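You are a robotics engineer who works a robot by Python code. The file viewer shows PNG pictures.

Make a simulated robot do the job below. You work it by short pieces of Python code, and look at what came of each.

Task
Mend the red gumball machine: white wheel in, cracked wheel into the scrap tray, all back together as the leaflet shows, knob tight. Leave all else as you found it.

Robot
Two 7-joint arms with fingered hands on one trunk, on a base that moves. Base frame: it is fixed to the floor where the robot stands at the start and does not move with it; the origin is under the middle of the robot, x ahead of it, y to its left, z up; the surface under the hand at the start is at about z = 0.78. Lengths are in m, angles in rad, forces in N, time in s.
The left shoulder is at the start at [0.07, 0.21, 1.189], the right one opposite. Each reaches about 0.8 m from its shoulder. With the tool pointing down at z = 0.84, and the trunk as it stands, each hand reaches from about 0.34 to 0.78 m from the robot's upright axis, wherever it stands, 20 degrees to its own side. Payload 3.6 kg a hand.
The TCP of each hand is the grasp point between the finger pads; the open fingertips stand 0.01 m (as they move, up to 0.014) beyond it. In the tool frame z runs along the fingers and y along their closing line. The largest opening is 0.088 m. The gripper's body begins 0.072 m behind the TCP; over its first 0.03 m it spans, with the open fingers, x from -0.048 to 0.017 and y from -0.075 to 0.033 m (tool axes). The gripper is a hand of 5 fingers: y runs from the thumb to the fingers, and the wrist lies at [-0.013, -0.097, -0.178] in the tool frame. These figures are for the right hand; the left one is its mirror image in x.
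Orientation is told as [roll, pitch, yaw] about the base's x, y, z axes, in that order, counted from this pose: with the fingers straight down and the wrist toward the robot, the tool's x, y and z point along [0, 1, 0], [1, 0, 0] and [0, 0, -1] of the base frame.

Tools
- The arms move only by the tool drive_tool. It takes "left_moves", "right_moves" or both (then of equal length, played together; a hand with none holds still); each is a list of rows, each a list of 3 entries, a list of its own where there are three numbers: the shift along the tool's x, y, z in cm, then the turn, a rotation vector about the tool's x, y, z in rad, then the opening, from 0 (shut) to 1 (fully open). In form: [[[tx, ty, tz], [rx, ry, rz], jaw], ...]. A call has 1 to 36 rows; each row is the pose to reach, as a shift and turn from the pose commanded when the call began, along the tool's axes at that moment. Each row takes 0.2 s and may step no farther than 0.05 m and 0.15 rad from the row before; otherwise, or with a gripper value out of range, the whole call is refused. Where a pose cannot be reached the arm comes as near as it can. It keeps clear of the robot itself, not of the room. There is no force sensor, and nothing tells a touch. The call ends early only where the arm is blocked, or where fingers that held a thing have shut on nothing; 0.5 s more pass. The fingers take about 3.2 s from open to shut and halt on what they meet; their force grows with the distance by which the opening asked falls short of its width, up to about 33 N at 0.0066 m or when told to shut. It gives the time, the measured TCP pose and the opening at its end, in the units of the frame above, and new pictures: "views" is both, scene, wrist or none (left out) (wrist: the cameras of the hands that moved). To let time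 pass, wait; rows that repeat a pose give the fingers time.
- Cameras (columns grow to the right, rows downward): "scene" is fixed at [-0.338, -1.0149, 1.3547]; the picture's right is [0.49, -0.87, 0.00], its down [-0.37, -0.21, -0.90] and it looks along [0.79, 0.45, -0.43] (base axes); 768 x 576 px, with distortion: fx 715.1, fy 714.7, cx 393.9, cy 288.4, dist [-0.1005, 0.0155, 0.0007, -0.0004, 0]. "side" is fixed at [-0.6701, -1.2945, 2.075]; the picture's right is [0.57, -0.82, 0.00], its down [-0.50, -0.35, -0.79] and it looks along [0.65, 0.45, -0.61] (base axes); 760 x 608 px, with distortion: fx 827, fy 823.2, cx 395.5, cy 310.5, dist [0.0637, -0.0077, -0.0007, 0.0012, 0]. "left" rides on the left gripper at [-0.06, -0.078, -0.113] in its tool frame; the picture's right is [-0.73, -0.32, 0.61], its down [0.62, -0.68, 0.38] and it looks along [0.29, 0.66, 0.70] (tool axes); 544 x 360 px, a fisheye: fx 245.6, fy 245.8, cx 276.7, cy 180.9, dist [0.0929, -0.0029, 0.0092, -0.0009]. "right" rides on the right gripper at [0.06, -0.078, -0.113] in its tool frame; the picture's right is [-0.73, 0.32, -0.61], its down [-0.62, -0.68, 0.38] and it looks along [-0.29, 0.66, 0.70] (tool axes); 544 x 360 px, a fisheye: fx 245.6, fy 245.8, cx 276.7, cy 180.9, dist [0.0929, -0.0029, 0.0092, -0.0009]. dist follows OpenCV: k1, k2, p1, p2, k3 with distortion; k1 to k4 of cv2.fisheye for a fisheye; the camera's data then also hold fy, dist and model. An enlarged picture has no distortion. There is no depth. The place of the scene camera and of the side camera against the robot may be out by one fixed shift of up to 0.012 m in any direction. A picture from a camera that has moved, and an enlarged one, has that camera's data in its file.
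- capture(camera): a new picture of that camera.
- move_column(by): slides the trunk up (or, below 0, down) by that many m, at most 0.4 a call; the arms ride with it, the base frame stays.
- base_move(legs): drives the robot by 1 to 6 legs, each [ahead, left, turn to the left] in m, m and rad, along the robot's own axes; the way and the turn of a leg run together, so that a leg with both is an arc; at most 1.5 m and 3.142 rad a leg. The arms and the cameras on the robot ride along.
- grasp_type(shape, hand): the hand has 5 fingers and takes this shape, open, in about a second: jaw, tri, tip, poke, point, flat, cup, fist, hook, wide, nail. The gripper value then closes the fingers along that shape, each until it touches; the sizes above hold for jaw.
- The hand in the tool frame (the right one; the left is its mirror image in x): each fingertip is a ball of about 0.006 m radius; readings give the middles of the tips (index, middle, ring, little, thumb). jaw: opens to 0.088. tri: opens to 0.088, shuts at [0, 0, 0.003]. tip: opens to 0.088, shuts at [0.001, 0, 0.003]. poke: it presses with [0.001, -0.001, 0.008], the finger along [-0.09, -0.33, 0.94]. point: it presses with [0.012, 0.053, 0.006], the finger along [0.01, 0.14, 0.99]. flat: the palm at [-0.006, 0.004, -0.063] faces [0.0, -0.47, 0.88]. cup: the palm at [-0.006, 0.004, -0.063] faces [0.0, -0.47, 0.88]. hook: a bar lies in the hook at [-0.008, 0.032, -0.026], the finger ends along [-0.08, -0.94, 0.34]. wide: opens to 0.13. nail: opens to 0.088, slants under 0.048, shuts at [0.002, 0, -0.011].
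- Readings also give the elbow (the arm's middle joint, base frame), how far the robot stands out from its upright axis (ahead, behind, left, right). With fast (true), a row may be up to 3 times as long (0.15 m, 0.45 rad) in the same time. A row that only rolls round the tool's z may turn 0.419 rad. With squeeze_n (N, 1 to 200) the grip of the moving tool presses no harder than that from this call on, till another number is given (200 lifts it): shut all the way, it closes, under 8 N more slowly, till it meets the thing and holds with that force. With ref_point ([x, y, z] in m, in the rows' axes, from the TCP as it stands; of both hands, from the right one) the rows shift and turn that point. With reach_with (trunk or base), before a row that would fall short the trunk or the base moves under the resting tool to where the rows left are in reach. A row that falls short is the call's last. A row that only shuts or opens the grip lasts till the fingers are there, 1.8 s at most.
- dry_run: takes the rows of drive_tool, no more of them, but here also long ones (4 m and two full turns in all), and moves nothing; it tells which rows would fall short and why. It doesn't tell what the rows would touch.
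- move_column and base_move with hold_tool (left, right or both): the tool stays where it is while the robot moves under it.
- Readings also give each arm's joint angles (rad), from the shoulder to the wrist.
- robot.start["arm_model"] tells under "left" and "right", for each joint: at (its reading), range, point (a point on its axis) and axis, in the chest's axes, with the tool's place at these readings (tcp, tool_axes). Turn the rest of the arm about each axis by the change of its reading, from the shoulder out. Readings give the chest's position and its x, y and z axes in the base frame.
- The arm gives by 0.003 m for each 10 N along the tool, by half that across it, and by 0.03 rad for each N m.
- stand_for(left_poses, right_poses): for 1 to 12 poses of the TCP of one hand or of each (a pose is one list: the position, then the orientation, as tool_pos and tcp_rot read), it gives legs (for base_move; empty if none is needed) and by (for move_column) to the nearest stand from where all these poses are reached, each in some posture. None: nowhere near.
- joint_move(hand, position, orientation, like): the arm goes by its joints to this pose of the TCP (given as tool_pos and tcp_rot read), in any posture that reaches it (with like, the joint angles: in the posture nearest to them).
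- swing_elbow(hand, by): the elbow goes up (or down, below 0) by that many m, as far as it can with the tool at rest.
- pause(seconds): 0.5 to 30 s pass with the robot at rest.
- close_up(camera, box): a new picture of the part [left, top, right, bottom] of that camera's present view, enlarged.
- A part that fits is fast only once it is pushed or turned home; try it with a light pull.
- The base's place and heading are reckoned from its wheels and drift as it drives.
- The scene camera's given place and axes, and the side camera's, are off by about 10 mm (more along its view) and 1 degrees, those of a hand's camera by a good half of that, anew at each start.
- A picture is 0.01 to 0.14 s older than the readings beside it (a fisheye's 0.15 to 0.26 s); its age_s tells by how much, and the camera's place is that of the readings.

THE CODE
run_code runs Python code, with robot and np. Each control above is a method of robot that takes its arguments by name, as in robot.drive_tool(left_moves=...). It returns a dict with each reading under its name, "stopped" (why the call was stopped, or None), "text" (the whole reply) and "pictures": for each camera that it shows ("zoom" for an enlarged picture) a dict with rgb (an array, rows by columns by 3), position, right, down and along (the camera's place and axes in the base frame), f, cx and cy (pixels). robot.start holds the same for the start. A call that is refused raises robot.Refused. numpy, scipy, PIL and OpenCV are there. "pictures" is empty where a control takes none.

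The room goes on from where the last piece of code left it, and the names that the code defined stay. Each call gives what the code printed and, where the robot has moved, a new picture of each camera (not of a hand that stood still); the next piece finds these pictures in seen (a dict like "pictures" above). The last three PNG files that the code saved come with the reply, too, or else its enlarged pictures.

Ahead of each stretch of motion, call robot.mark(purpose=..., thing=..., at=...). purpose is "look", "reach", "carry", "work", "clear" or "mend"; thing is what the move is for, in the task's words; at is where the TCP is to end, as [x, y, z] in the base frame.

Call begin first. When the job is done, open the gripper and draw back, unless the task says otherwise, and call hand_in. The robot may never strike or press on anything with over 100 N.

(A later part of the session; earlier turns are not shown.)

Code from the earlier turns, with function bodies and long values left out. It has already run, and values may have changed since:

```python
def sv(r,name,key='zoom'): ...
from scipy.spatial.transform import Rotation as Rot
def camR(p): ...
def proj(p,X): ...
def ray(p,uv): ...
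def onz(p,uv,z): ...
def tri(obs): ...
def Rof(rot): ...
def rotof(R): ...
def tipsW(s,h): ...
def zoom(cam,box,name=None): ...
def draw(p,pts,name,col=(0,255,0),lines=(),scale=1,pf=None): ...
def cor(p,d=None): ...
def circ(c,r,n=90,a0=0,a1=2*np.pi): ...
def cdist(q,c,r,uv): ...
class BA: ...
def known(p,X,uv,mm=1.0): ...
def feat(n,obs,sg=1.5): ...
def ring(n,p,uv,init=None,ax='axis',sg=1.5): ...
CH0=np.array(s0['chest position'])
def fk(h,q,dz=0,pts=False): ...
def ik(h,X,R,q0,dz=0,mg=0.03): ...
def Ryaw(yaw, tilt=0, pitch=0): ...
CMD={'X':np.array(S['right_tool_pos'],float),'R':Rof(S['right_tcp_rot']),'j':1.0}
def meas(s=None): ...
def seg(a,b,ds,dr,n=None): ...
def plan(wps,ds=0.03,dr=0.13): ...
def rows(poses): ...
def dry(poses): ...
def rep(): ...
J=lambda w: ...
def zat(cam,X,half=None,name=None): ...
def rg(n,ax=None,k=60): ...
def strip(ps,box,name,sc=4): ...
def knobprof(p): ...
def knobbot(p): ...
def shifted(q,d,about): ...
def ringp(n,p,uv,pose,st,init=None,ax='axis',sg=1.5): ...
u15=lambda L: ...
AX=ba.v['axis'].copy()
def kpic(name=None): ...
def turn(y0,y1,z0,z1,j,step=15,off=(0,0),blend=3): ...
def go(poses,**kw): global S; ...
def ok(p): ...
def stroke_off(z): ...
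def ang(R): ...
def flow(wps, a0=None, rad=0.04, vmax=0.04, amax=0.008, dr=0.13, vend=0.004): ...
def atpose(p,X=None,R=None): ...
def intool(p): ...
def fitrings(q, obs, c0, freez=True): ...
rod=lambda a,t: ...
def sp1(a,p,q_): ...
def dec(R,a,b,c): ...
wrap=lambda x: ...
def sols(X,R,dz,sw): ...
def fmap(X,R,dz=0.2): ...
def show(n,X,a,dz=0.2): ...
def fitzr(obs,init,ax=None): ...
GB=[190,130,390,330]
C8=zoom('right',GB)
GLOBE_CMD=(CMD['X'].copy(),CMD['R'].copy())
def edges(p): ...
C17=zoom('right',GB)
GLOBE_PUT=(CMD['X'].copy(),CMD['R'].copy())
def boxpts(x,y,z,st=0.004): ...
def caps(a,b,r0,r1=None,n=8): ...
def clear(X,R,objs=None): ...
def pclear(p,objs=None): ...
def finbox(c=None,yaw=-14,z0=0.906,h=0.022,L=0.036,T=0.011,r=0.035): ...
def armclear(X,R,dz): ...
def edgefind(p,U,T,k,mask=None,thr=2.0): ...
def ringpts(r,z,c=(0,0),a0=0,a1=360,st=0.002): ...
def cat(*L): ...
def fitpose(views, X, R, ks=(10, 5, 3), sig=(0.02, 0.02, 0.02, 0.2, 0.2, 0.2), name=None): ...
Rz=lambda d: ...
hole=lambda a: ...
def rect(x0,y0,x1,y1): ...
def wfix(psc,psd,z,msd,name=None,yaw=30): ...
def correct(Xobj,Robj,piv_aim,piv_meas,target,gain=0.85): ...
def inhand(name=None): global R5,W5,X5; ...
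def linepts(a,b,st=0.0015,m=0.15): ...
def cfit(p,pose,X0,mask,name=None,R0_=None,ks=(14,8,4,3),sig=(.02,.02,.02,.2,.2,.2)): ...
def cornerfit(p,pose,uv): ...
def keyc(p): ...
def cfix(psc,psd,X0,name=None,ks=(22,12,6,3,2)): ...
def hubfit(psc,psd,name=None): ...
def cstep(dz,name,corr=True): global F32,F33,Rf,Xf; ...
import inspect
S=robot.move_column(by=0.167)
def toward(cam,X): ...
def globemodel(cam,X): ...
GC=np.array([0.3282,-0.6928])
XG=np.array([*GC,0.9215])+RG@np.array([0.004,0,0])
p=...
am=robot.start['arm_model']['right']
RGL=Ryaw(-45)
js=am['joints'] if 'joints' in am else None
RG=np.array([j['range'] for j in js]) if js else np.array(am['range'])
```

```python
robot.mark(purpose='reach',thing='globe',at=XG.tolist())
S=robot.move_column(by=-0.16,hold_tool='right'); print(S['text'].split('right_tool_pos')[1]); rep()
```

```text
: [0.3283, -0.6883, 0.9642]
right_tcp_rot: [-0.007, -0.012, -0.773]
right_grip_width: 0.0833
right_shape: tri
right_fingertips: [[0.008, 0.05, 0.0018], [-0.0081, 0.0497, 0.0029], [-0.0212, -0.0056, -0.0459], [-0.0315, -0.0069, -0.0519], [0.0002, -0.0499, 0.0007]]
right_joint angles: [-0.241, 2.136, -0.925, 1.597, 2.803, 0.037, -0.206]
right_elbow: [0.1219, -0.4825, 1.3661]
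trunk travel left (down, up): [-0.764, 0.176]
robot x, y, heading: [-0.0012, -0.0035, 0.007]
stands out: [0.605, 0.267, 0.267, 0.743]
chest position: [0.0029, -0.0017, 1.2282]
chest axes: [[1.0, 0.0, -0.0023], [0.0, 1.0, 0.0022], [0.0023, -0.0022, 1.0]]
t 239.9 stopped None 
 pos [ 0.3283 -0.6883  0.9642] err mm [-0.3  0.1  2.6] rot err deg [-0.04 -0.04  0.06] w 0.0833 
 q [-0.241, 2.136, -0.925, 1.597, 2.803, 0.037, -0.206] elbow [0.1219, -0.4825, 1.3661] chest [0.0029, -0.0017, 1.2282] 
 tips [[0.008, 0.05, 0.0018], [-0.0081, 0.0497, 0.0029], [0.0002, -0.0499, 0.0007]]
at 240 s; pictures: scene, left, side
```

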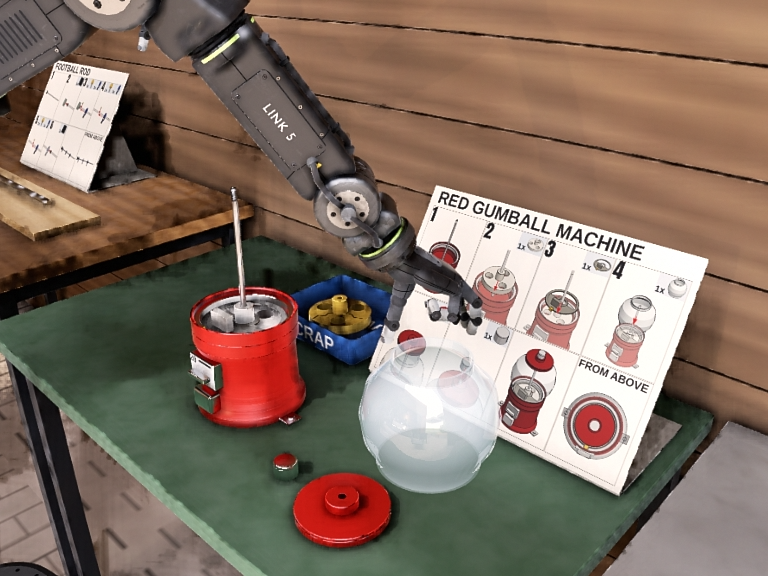

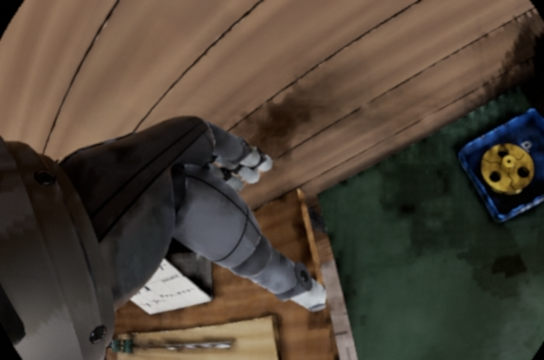

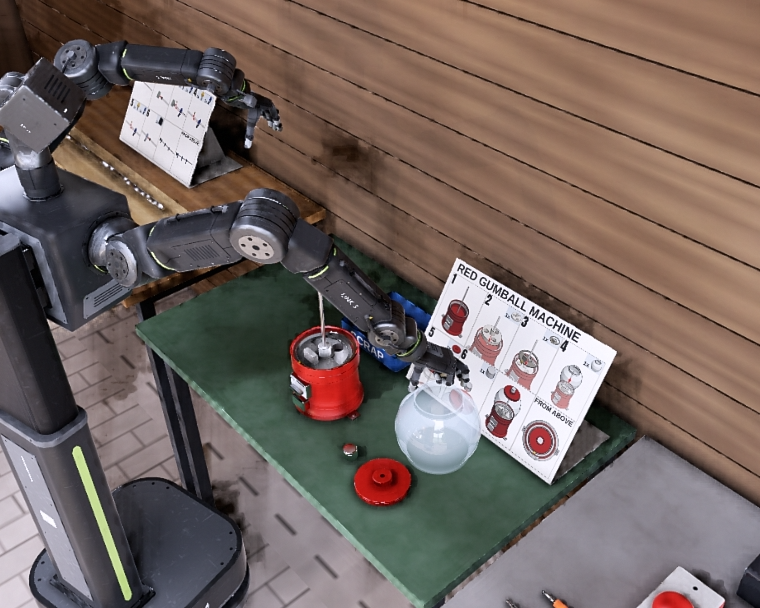

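```python
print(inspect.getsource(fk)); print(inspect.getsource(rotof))
XA=np.array([XG[0],XG[1],0.958]); DZ=S['chest position'][2]-CH0[2]; print(DZ)
qt=[s[0] for s in sols(XA,RGL,DZ,122) if s[0][4]>0 and s[0][1]>1.57][0]; print(qt)
q0=np.array(S['right_joint angles'])
for t in np.linspace(0,1,9):
    o=fk(q0+(qt-q0)*t); print(round(t,2),np.round(o[0],4),np.round(ang(o[1]),1))
```

```text
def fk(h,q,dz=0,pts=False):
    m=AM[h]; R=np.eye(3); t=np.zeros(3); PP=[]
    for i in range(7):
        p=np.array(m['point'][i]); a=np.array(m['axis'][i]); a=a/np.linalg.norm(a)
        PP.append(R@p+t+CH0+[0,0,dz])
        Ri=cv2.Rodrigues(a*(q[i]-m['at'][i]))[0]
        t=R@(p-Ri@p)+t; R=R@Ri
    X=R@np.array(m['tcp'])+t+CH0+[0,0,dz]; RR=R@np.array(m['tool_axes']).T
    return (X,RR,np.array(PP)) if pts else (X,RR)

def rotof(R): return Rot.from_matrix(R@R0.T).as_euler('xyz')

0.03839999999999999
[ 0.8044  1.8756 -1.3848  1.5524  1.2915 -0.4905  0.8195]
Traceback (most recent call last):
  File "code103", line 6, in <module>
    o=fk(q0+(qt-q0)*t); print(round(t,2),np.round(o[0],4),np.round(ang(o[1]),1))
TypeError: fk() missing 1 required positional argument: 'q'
at 240 s; pictures: none, as the robot has not moved
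```

```python
for t in np.linspace(0,1,9):
    o=fk('right',q0+(qt-q0)*t,DZ); print(round(t,2),np.round(o[0],4),np.round(ang(o[1]),1))
```

```text
0.0 [ 0.328  -0.6865  0.9682] [-44.3  -0.3   0.9]
0.12 [ 0.3243 -0.6822  0.9709] [-43.2   2.2  -0.1]
0.25 [ 0.3198 -0.6782  0.9708] [-42.5   4.   -1.4]
0.38 [ 0.3157 -0.6752  0.9685] [-42.1   5.   -2.5]
0.5 [ 0.313  -0.6737  0.9648] [-42.    5.2  -3.4]
0.62 [ 0.3125 -0.6741  0.9606] [-42.2   4.7  -3.8]
0.75 [ 0.315  -0.6769  0.9573] [-42.7   3.5  -3.5]
0.88 [ 0.3211 -0.6822  0.9559] [-43.6   1.9  -2.3]
1.0 [ 0.3311 -0.69    0.9579] [-45.   0.   0.]
at 240 s; pictures: none, as the robot has not moved
```

```python
S=robot.grasp_type(shape='wide',hand='right'); CMD['j']=1
S=robot.joint_move(hand='right',position=XA.tolist(),orientation=rotof(RGL).tolist(),like=qt.tolist()); CMD['X'],CMD['R']=XA.copy(),RGL; rep()
print(S['right_fingertips'])
L1=zoom('right',GB); L2=zat('scene',[*GC,0.94],half=80,name='l2.png')
strip([C8,C17,L1],[0,0,np.asarray(L1['rgb']).shape[1],np.asarray(L1['rgb']).shape[0]],'l3.png',1)
L3=zat('right',[*GC,0.925],half=85)
draw(atpose(L3),[],'l1.png',lines=[circ([*GC,0.931],0.0497),circ([*GC,0.919],0.0497)],scale=2)
```

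```text
t 242.9 stopped None 
 pos [ 0.3313 -0.6898  0.9576] err mm [ 0.3  0.2 -0.4] rot err deg [ 0.16  0.24 -0.03] w 0.1293 
 q [0.775, 1.887, -1.363, 1.564, 1.293, -0.485, 0.829] elbow [0.0262, -0.5097, 1.2829] chest [0.0025, -0.0019, 1.2285] 
 tips [[0.005, 0.0712, -0.0127], [-0.0094, 0.0713, -0.0109], [-0.0001, -0.0717, -0.0128]]
[[0.005, 0.0712, -0.0127], [-0.0094, 0.0713, -0.0109], [-0.0237, 0.0709, -0.0144], [-0.0387, 0.0653, -0.0319], [-0.0001, -0.0717, -0.0128]]
at 243 s; pictures: scene, right, side, l2.png, l3.png, l1.png
```

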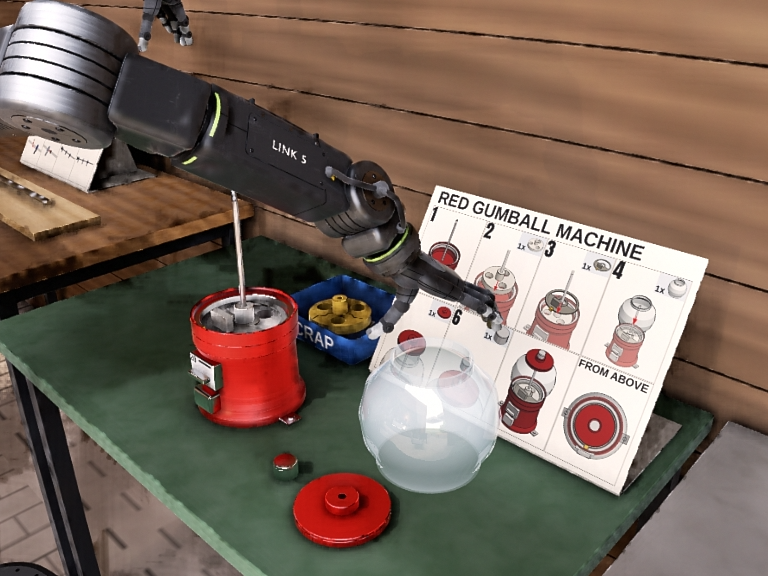

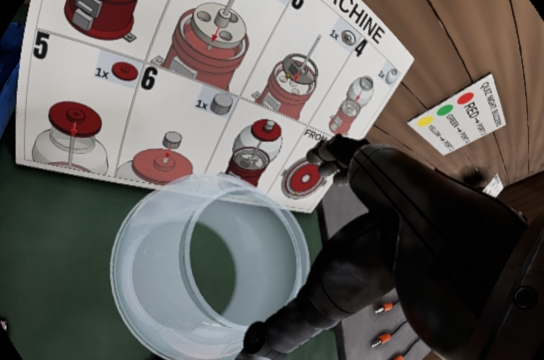

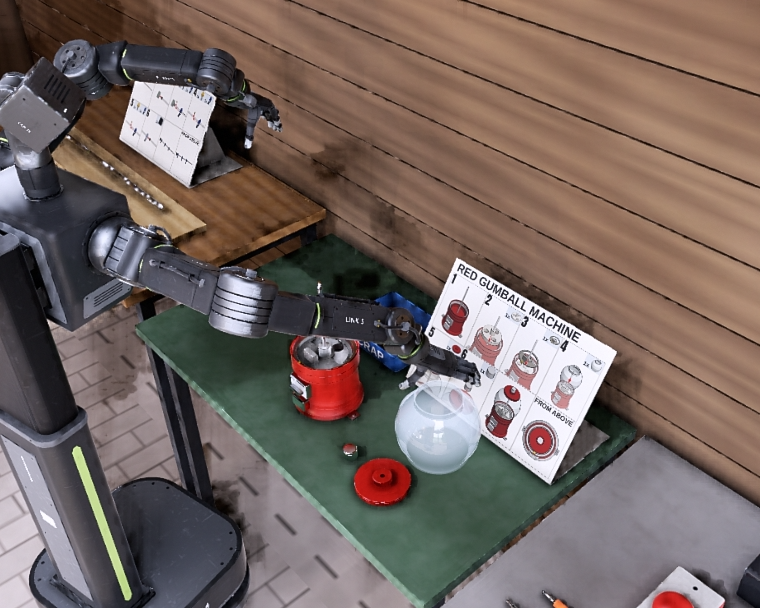

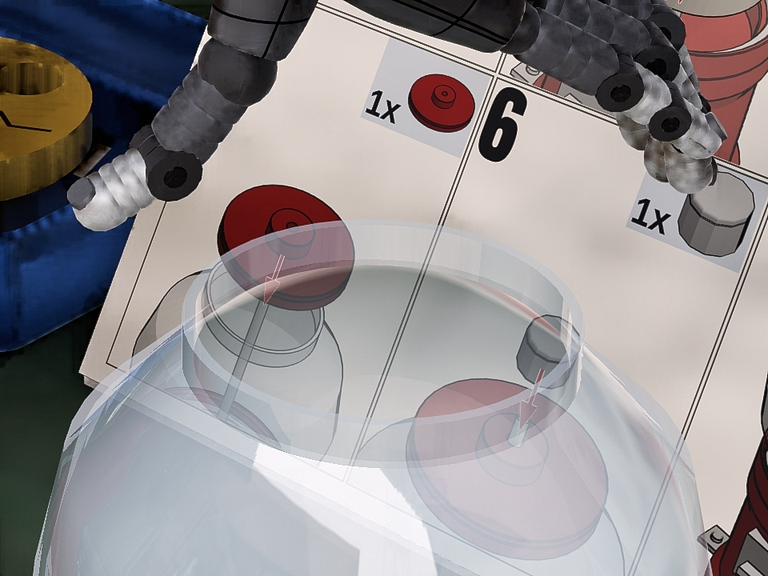

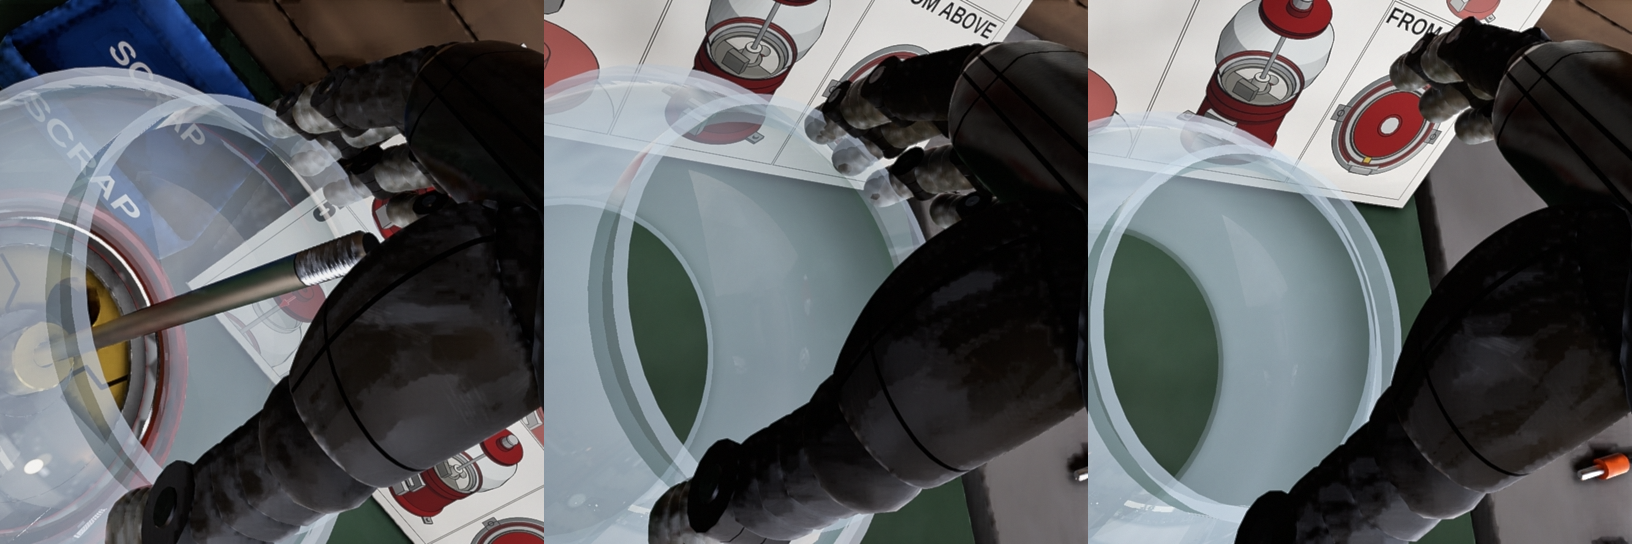

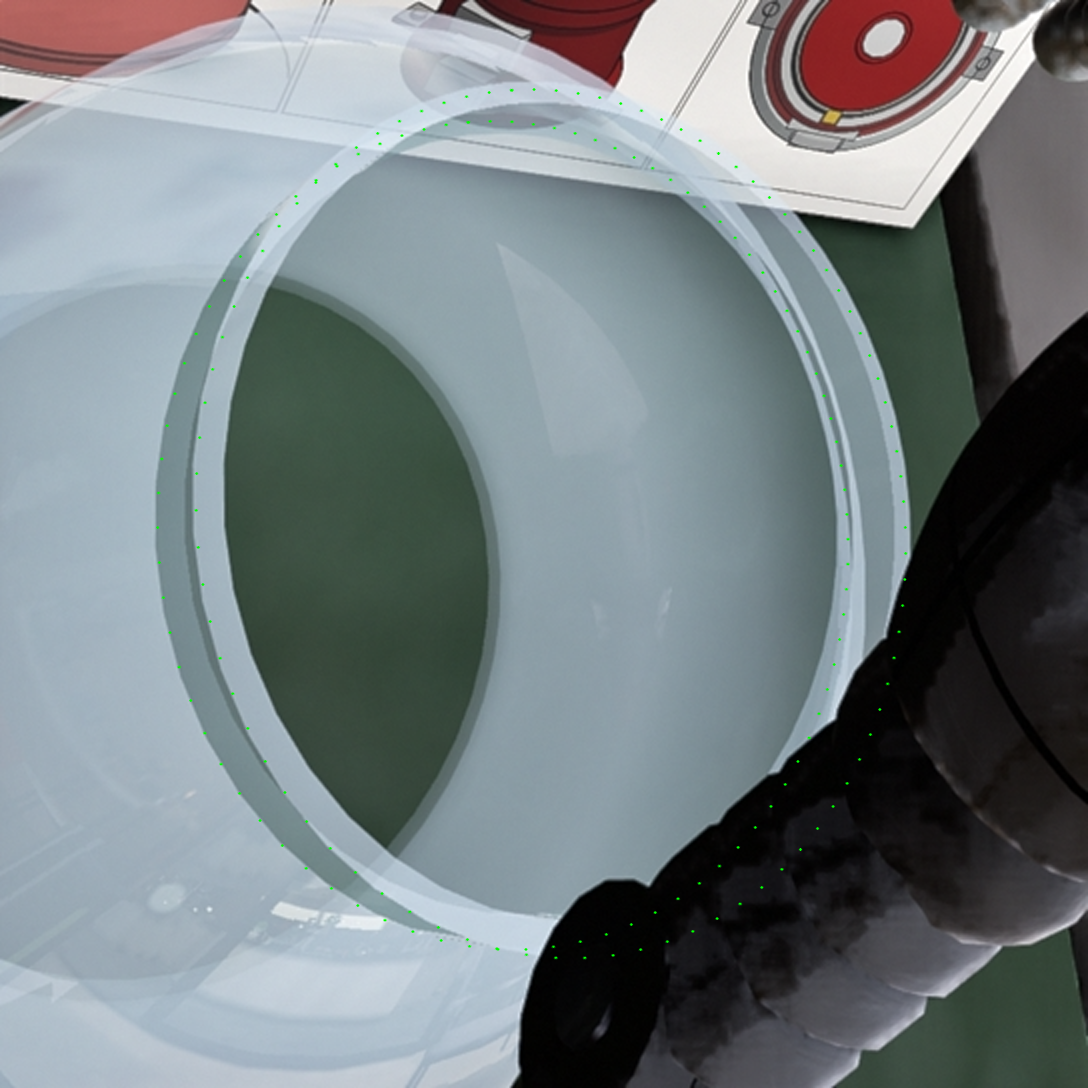

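```python
def neckfit(pic,Xc,Rc,c0,mask,name=None,ks=(5,3,2),sr=0.003):
    q=atpose(pic,Xc,Rc); v=np.array(q['position'])[:2]-np.array(c0)[:2]; t=np.degrees(np.arctan2(v[1],v[0]))
    M=cat(ringpts(0.0497,0),ringpts(0.0497,-0.012,a0=t-50,a1=t+50))
    X_,R_,e=fitpose([(q,M,mask,1)],c0,np.eye(3),ks=ks,sig=(.02,.02,.02,sr,sr,.003),name=name)
    return X_,np.round(Rc.T@(X_-Xc)*1000,1),np.round(R_[:,2],3),e
print(neckfit(L3,CMD['X'],CMD['R'],[*GC,0.931],[[(255,544),(270,450),(544,140),(544,544)]],'f1.png'))
mk=[[(100,544),(140,460),(330,280),(270,140),(260,90),(544,0),(544,544)]]
print(neckfit(C8,*GLOBE_CMD,[*AX,1.066],mk,'f2.png',ks=(7,4,2)))
print(neckfit(C17,*GLOBE_PUT,[0.329,-0.693,0.929],mk,'f3.png',ks=(7,4,2)))
```

```text
(array([ 0.3287, -0.6922,  0.9325]), array([-3.2, -0.1, 25.5]), array([-0.001,  0.008,  1.   ]), 0.23)
(array([ 0.3282, -0.4058,  1.0641]), array([ -3.6,   0.2, -10.3]), array([0.003, 0.   , 1.   ]), 0.22)
(array([ 0.33  , -0.693 ,  0.9283]), array([-3.6,  0.7, -8.8]), array([-0.017,  0.003,  1.   ]), 0.16)
at 243 s; pictures: f1.png, f2.png, f3.png
```

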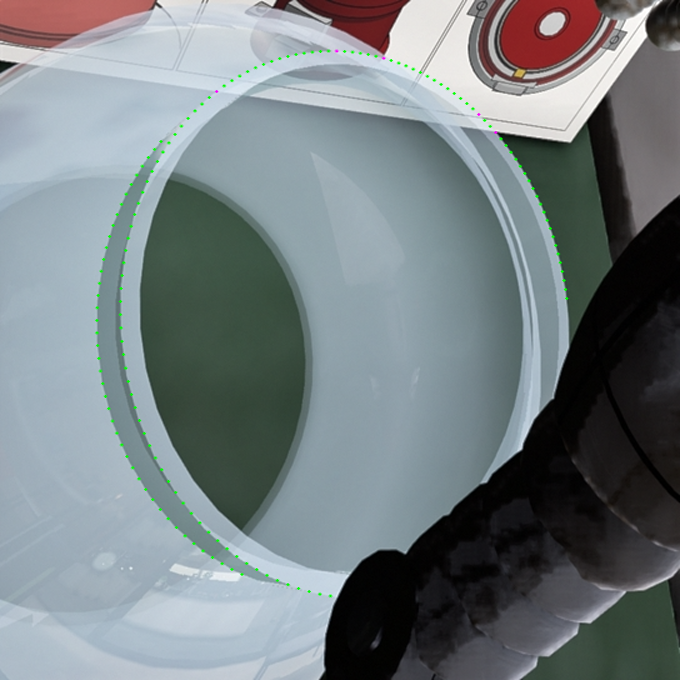

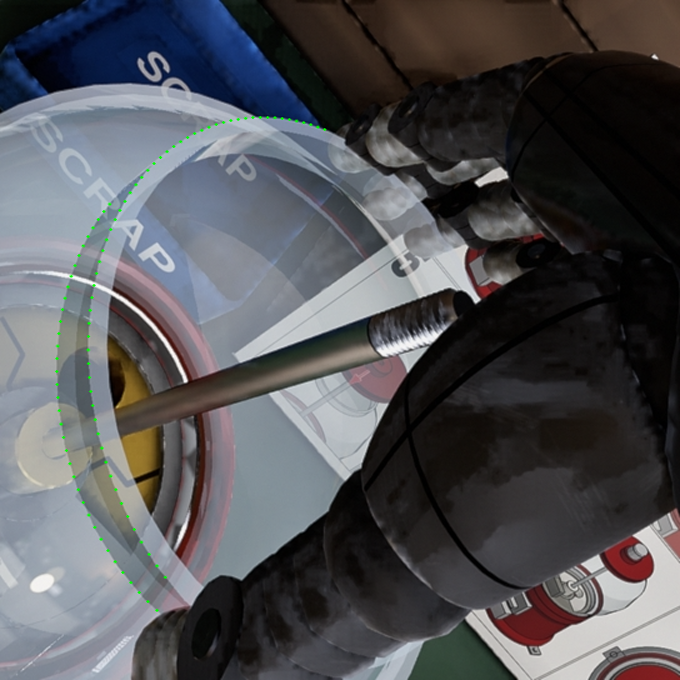

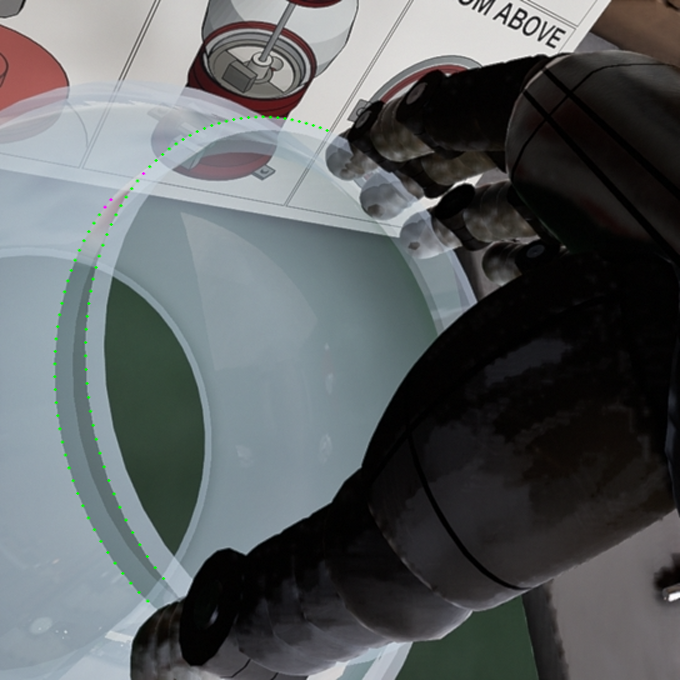

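```python
XG=CMD['X']+RGL@np.array([0.0004,-0.0003,0.0358])
p=flow([dict(X=XG,j=0.85)],vmax=0.009,vend=0.003); print(len(p))
if ok(p):
    go(p,squeeze_n=24)
    L4=zoom('right',GB); print(neckfit(L4,CMD['X'],CMD['R'],[*GC,0.932],mk,'f1.png'))
    L5=zat('scene',[*GC,0.93],half=70,name='l2.png')
```

```text
5
["right joints allow a turn about the tool's z of: [1.222, 0.0]"]
t 244.4 stopped None 
 pos [ 0.3312 -0.6899  0.9218] err mm [ 0.1 -0.4 -0.4] rot err deg [ 0.16  0.24 -0.03] w 0.1118 
 q [0.754, 1.829, -1.429, 1.529, 1.185, -0.412, 0.946] elbow [0.0403, -0.5143, 1.2717] chest [0.0025, -0.0018, 1.2285] 
 tips [[0.0048, 0.0589, -0.0048], [-0.0094, 0.0599, -0.0032], [0.0, -0.0595, -0.004]]
(array([ 0.3295, -0.6928,  0.9323]), array([ -3.5,   1.3, -10.1]), array([-0.001,  0.005,  1.   ]), 0.22)
at 244 s; pictures: scene, right, side, f1.png, l2.png
```

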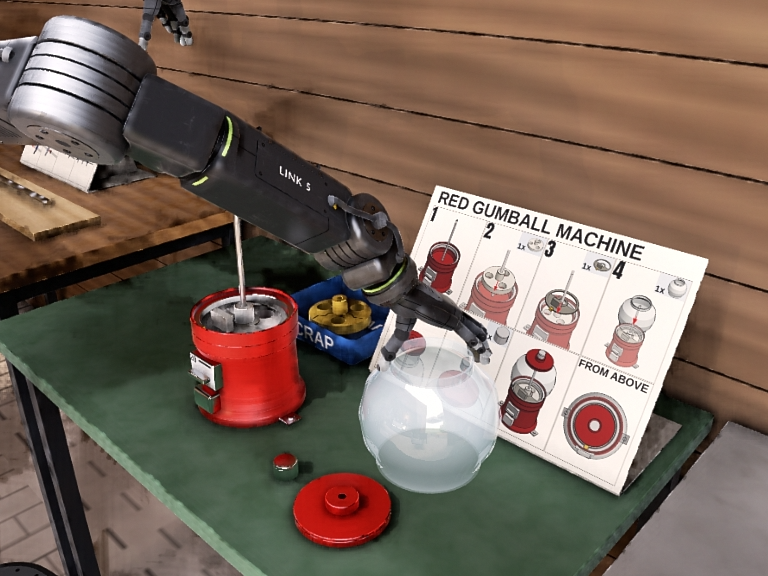

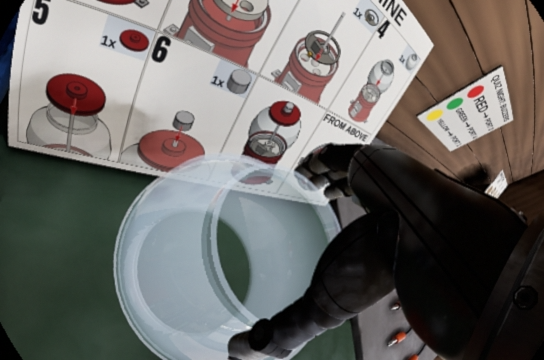

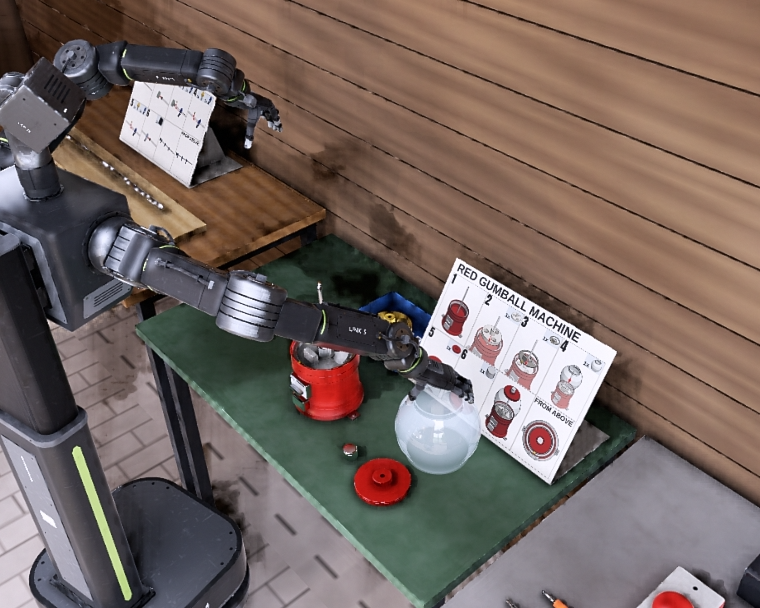

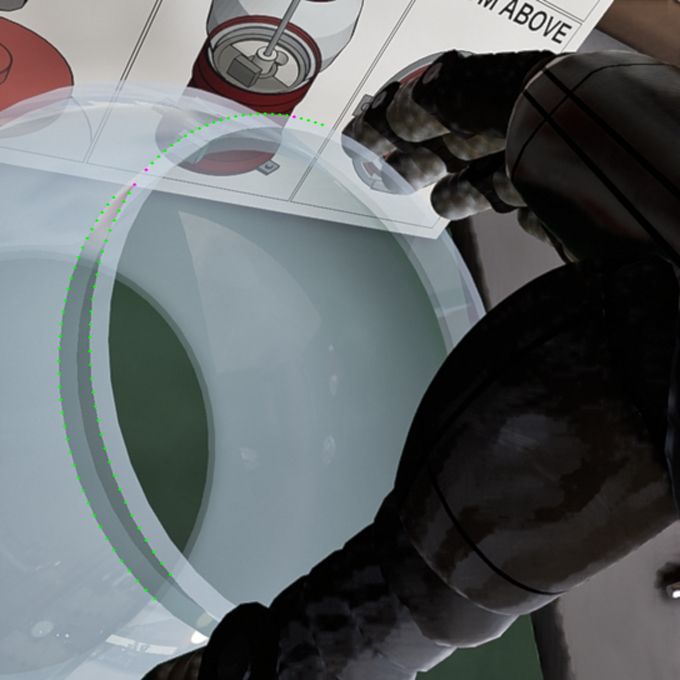

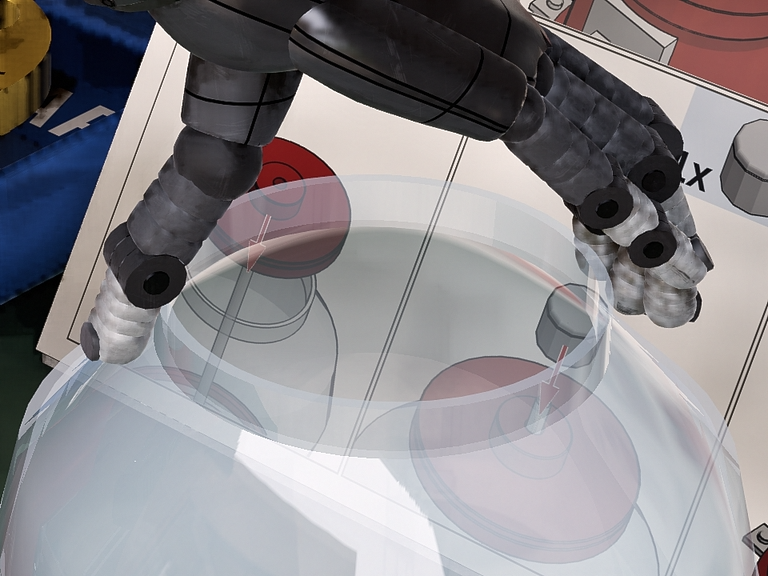

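```python
go([(CMD['X'].copy(),CMD['R'],0)],squeeze_n=24); print(S['right_fingertips'])
L6=zoom('right',GB); print(neckfit(L6,CMD['X'],CMD['R'],[*GC,0.932],mk))
strip([C8,C17,L6],[0,0,544,544],'l3.png',1)
L7=zat('scene',[*GC,0.93],half=70,name='l2.png')
```

```text
["right joints allow a turn about the tool's z of: [1.222, 0.0]"]
t 246.2 stopped None 
 pos [ 0.3292 -0.6888  0.9228] err mm [-1.9  0.7  0.6] rot err deg [ 0.16  0.24 -0.03] w 0.0966 
 q [0.754, 1.831, -1.428, 1.529, 1.19, -0.412, 0.941] elbow [0.0402, -0.5147, 1.2676] chest [0.0028, -0.0024, 1.2303] 
 tips [[0.0048, 0.0542, -0.0003], [-0.0097, 0.0538, -0.0005], [0.0013, -0.051, 0.0009]]
[[0.0048, 0.0542, -0.0003], [-0.0097, 0.0538, -0.0005], [-0.0243, 0.0522, 0.0], [-0.0365, 0.0477, -0.0172], [0.0013, -0.051, 0.0009]]
(array([ 0.3294, -0.693 ,  0.9318]), array([-3.7,  1.3, -9.6]), array([-0.001,  0.003,  1.   ]), 0.24)
at 246 s; pictures: scene, right, side, l3.png, l2.png
```

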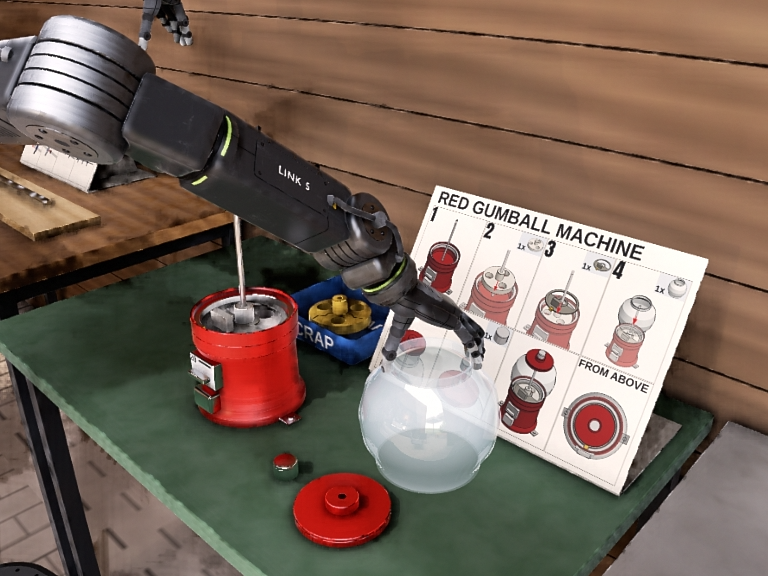

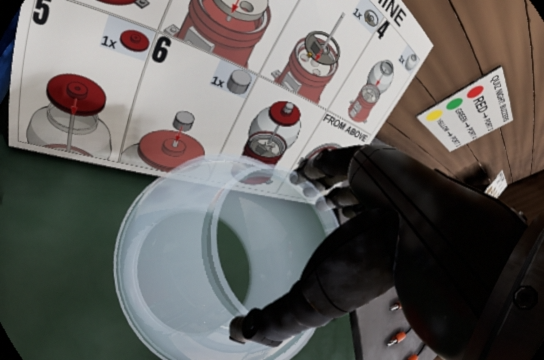

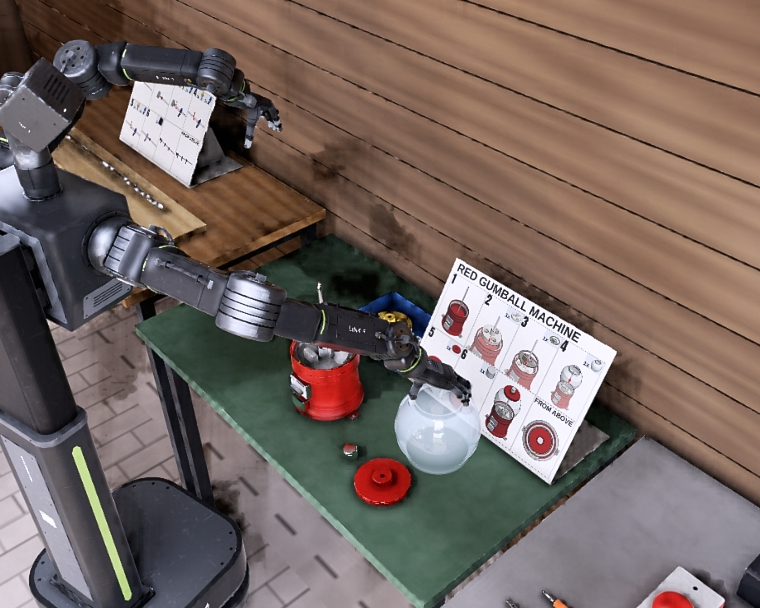

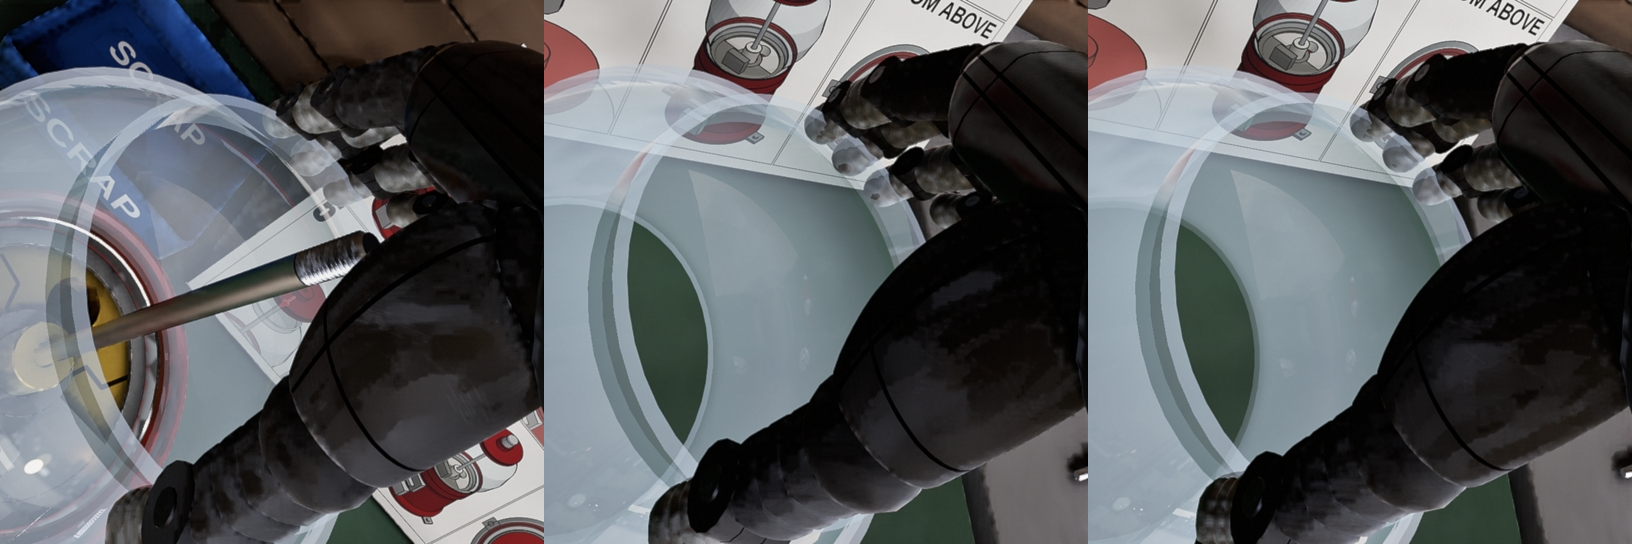

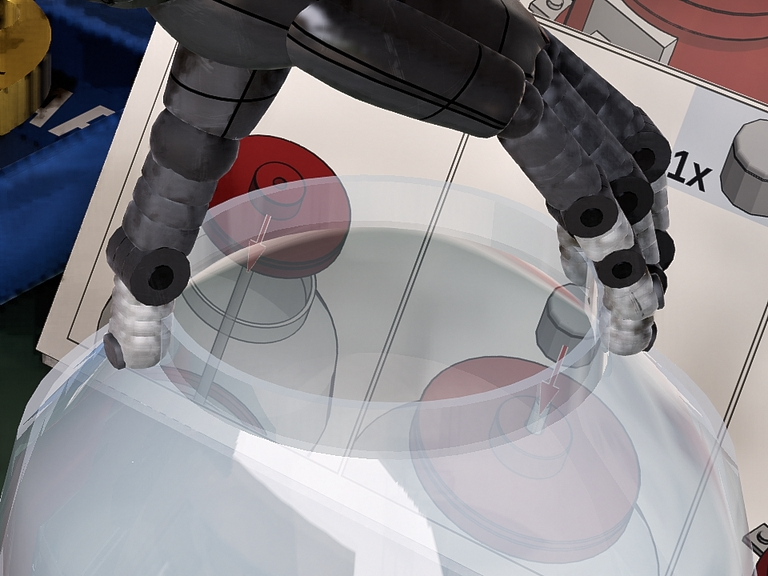

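```python
robot.mark(purpose='carry',thing='globe',at=[0.328,-0.4015,1.056])
p=flow([dict(X=CMD['X']+[-0.002,0,0.03])],vmax=0.010,amax=0.004,vend=0.006)
go(p,squeeze_n=24)
L8=zoom('right',GB); o=neckfit(L8,CMD['X'],CMD['R'],CMD['X']+CMD['R']@np.array([-.0037,.0013,-.0096]),mk); print(o, edges(L6), edges(L8))
if abs(o[1][2]+9.6)<1.0 and S['right_grip_width']>0.094:
    z0=S['chest position'][2]; S=robot.move_column(by=0.165); CMD['X']=CMD['X']+[0,0,0.165]; rep()
    L9=zoom('right',GB); print(neckfit(L9,CMD['X'],CMD['R'],CMD['X']+CMD['R']@np.array([-.0037,.0013,-.0096]),mk),edges(L9))
    strip([L6,L8,L9],[0,0,544,544],'l3.png',1)
```

```text
["right joints allow a turn about the tool's z of: [1.047, 0.0]"]
t 247.6 stopped None 
 pos [ 0.3284 -0.6899  0.9504] err mm [-0.7 -0.4 -1.8] rot err deg [ 0.16  0.24 -0.03] w 0.0876 
 q [0.759, 1.885, -1.37, 1.567, 1.272, -0.464, 0.859] elbow [0.0275, -0.5115, 1.2828] chest [0.0029, -0.0037, 1.2279] 
 tips [[0.0052, 0.0551, -0.0014], [-0.0081, 0.056, 0.0004], [0.0007, -0.0496, 0.0007]]
(array([ 0.3281, -0.6934,  0.9611]), array([-3.5,  2. , -8.9]), array([-0.001,  0.025,  1.   ]), 0.24) [92.  65.2 47.2 70.9] [90.  74.1 46.  70.9]
at 248 s; pictures: scene, right, side, 437_zoom.png
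```

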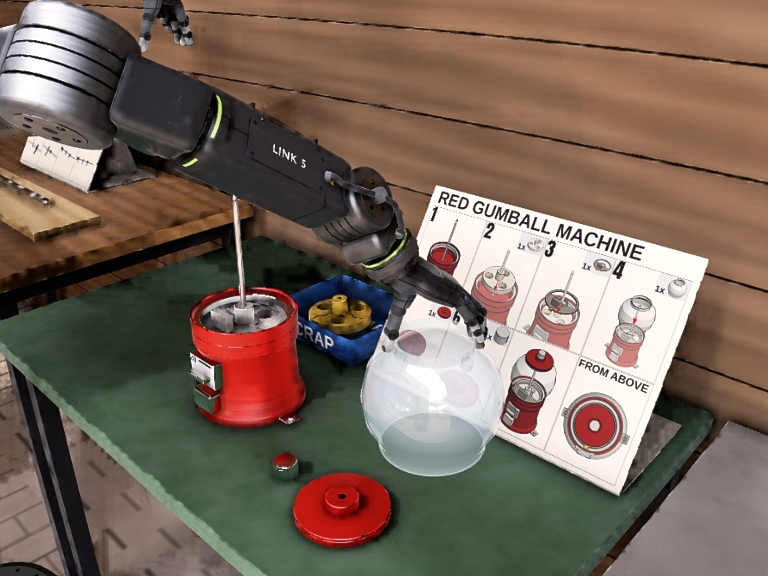

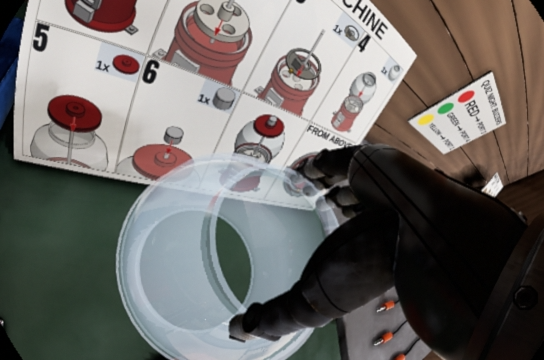

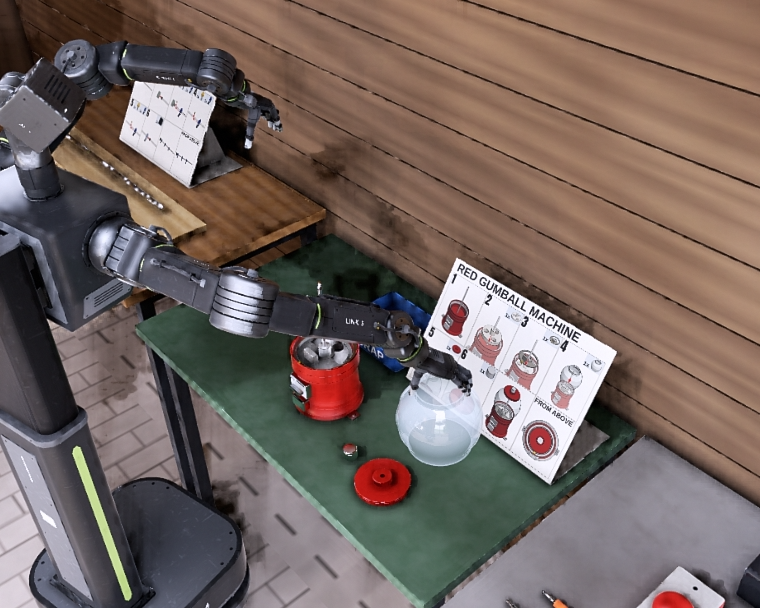

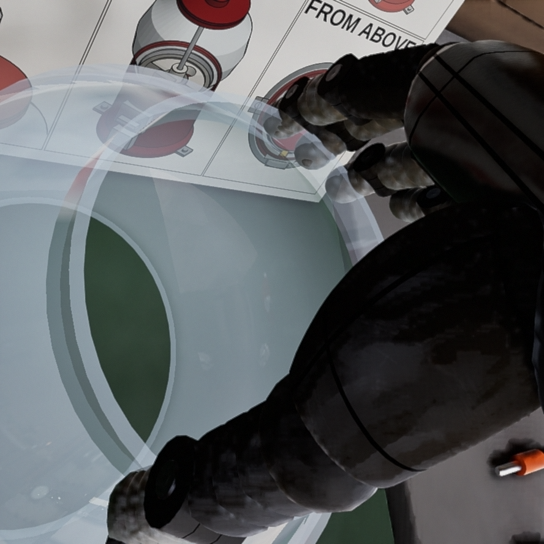

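```python
print(S['right_fingertips'])
def gfit(X0,R0_=np.eye(3),ks=(8,4,2),name='f.png',masks=(None,None)):
    c=np.array(X0)+R0_@[0,0,0.07]
    a=zat('scene',c,half=125); b=zat('side',c,half=80)
    X_,R_,e=fitpose([(cor(a),globemodel('scene',X0),masks[0],1),(cor(b),globemodel('side',X0),masks[1],1)],X0,R0_,ks=ks,sig=(.02,.02,.02,.1,.1,.003),name=name)
    print('foot',np.round(X_,4),'axis',np.round(R_[:,2],4),'neck',np.round(X_+R_@[0,0,0.15],4),e); return X_,R_
Rg0=Rot.from_rotvec([-0.0,-0.04,0]).as_matrix()
Xg,Rg=gfit(np.array([0.3272,-0.6934,0.9605])-Rg0@[0,0,0.15],Rg0,ks=(10,6,3,2))
M1=zat('scene',[*GC,0.96],half=70,name='l2.png')
M2=zoom('right',[270,140,370,240],'l3.png')
```

```text
[[0.0052, 0.0551, -0.0014], [-0.0081, 0.056, 0.0004], [-0.0241, 0.052, -0.0009], [-0.0365, 0.0477, -0.0172], [0.0007, -0.0496, 0.0007]]
foot [ 0.3289 -0.6969  0.8087] axis [-0.0105  0.0144  0.9998] neck [ 0.3273 -0.6947  0.9587] 0.26
at 248 s; pictures: f.png, l2.png, l3.png
```

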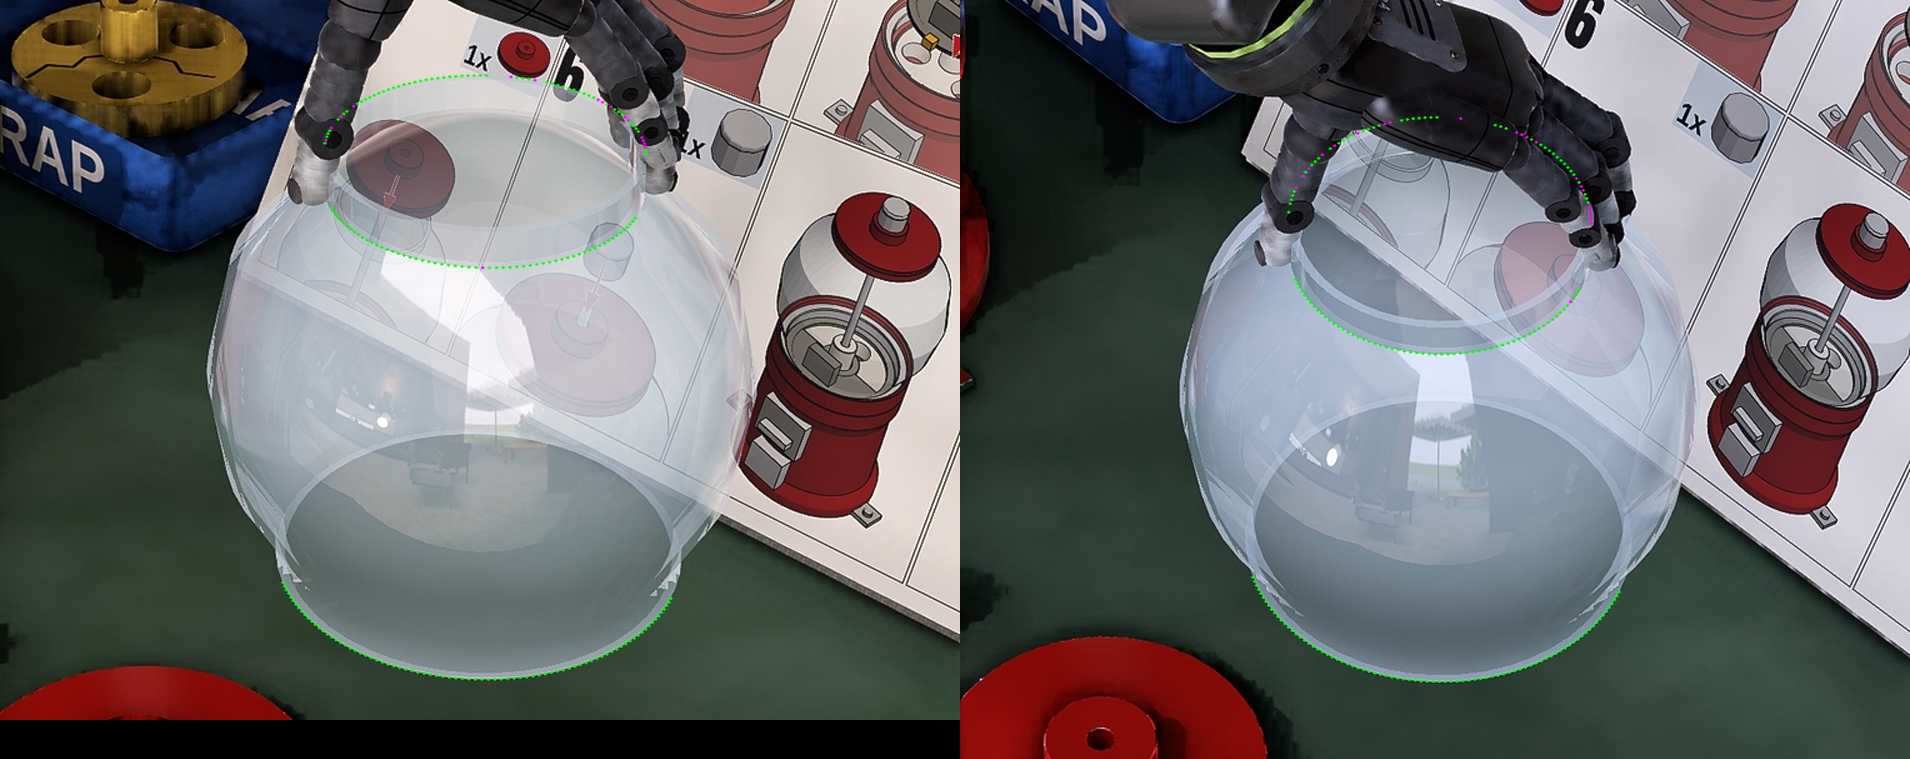

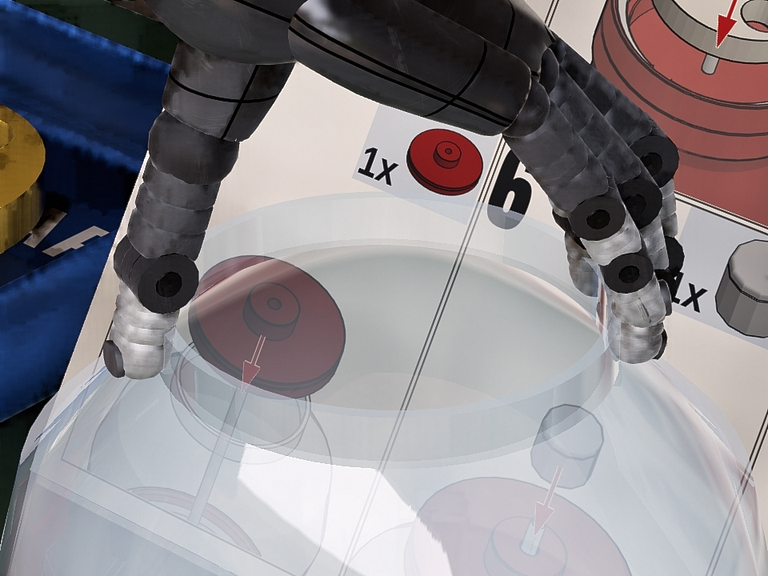

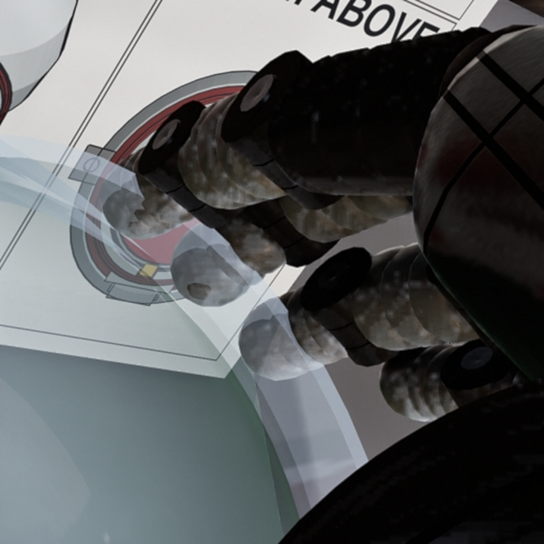

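```python
def gslip():
    p_=zoom('right',GB); o=neckfit(p_,CMD['X'],CMD['R'],CMD['X']+CMD['R']@np.array([-.0035,.002,-.0089]),mk); print('neck in tool',o[1],np.round(CMD['R'].T@o[2],3),o[3],S['right_fingertips']); return p_
S=robot.move_column(by=0.165); CMD['X']=CMD['X']+[0,0,0.165]; rep()
L9=gslip(); strip([L6,L8,L9],[0,0,544,544],'l3.png',1)
```

```text
t 250.2 stopped None 
 pos [ 0.3297 -0.6898  1.1166] err mm [ 0.6 -0.3 -0.6] rot err deg [ 0.24  0.32 -0.03] w 0.0876 
 q [0.761, 1.887, -1.368, 1.571, 1.272, -0.468, 0.859] elbow [0.0261, -0.5096, 1.4464] chest [0.003, -0.0031, 1.3923] 
 tips [[0.0052, 0.0551, -0.0014], [-0.0081, 0.056, 0.0004], [0.0006, -0.05, 0.0007]]
neck in tool [-4.   2.3 -8.2] [-0.003 -0.021 -1.   ] 0.24 [[0.0052, 0.0551, -0.0014], [-0.0081, 0.056, 0.0004], [-0.0244, 0.053, 0.0001], [-0.0365, 0.0477, -0.0172], [0.0006, -0.05, 0.0007]]
at 250 s; pictures: scene, right, left, side, l3.png
```

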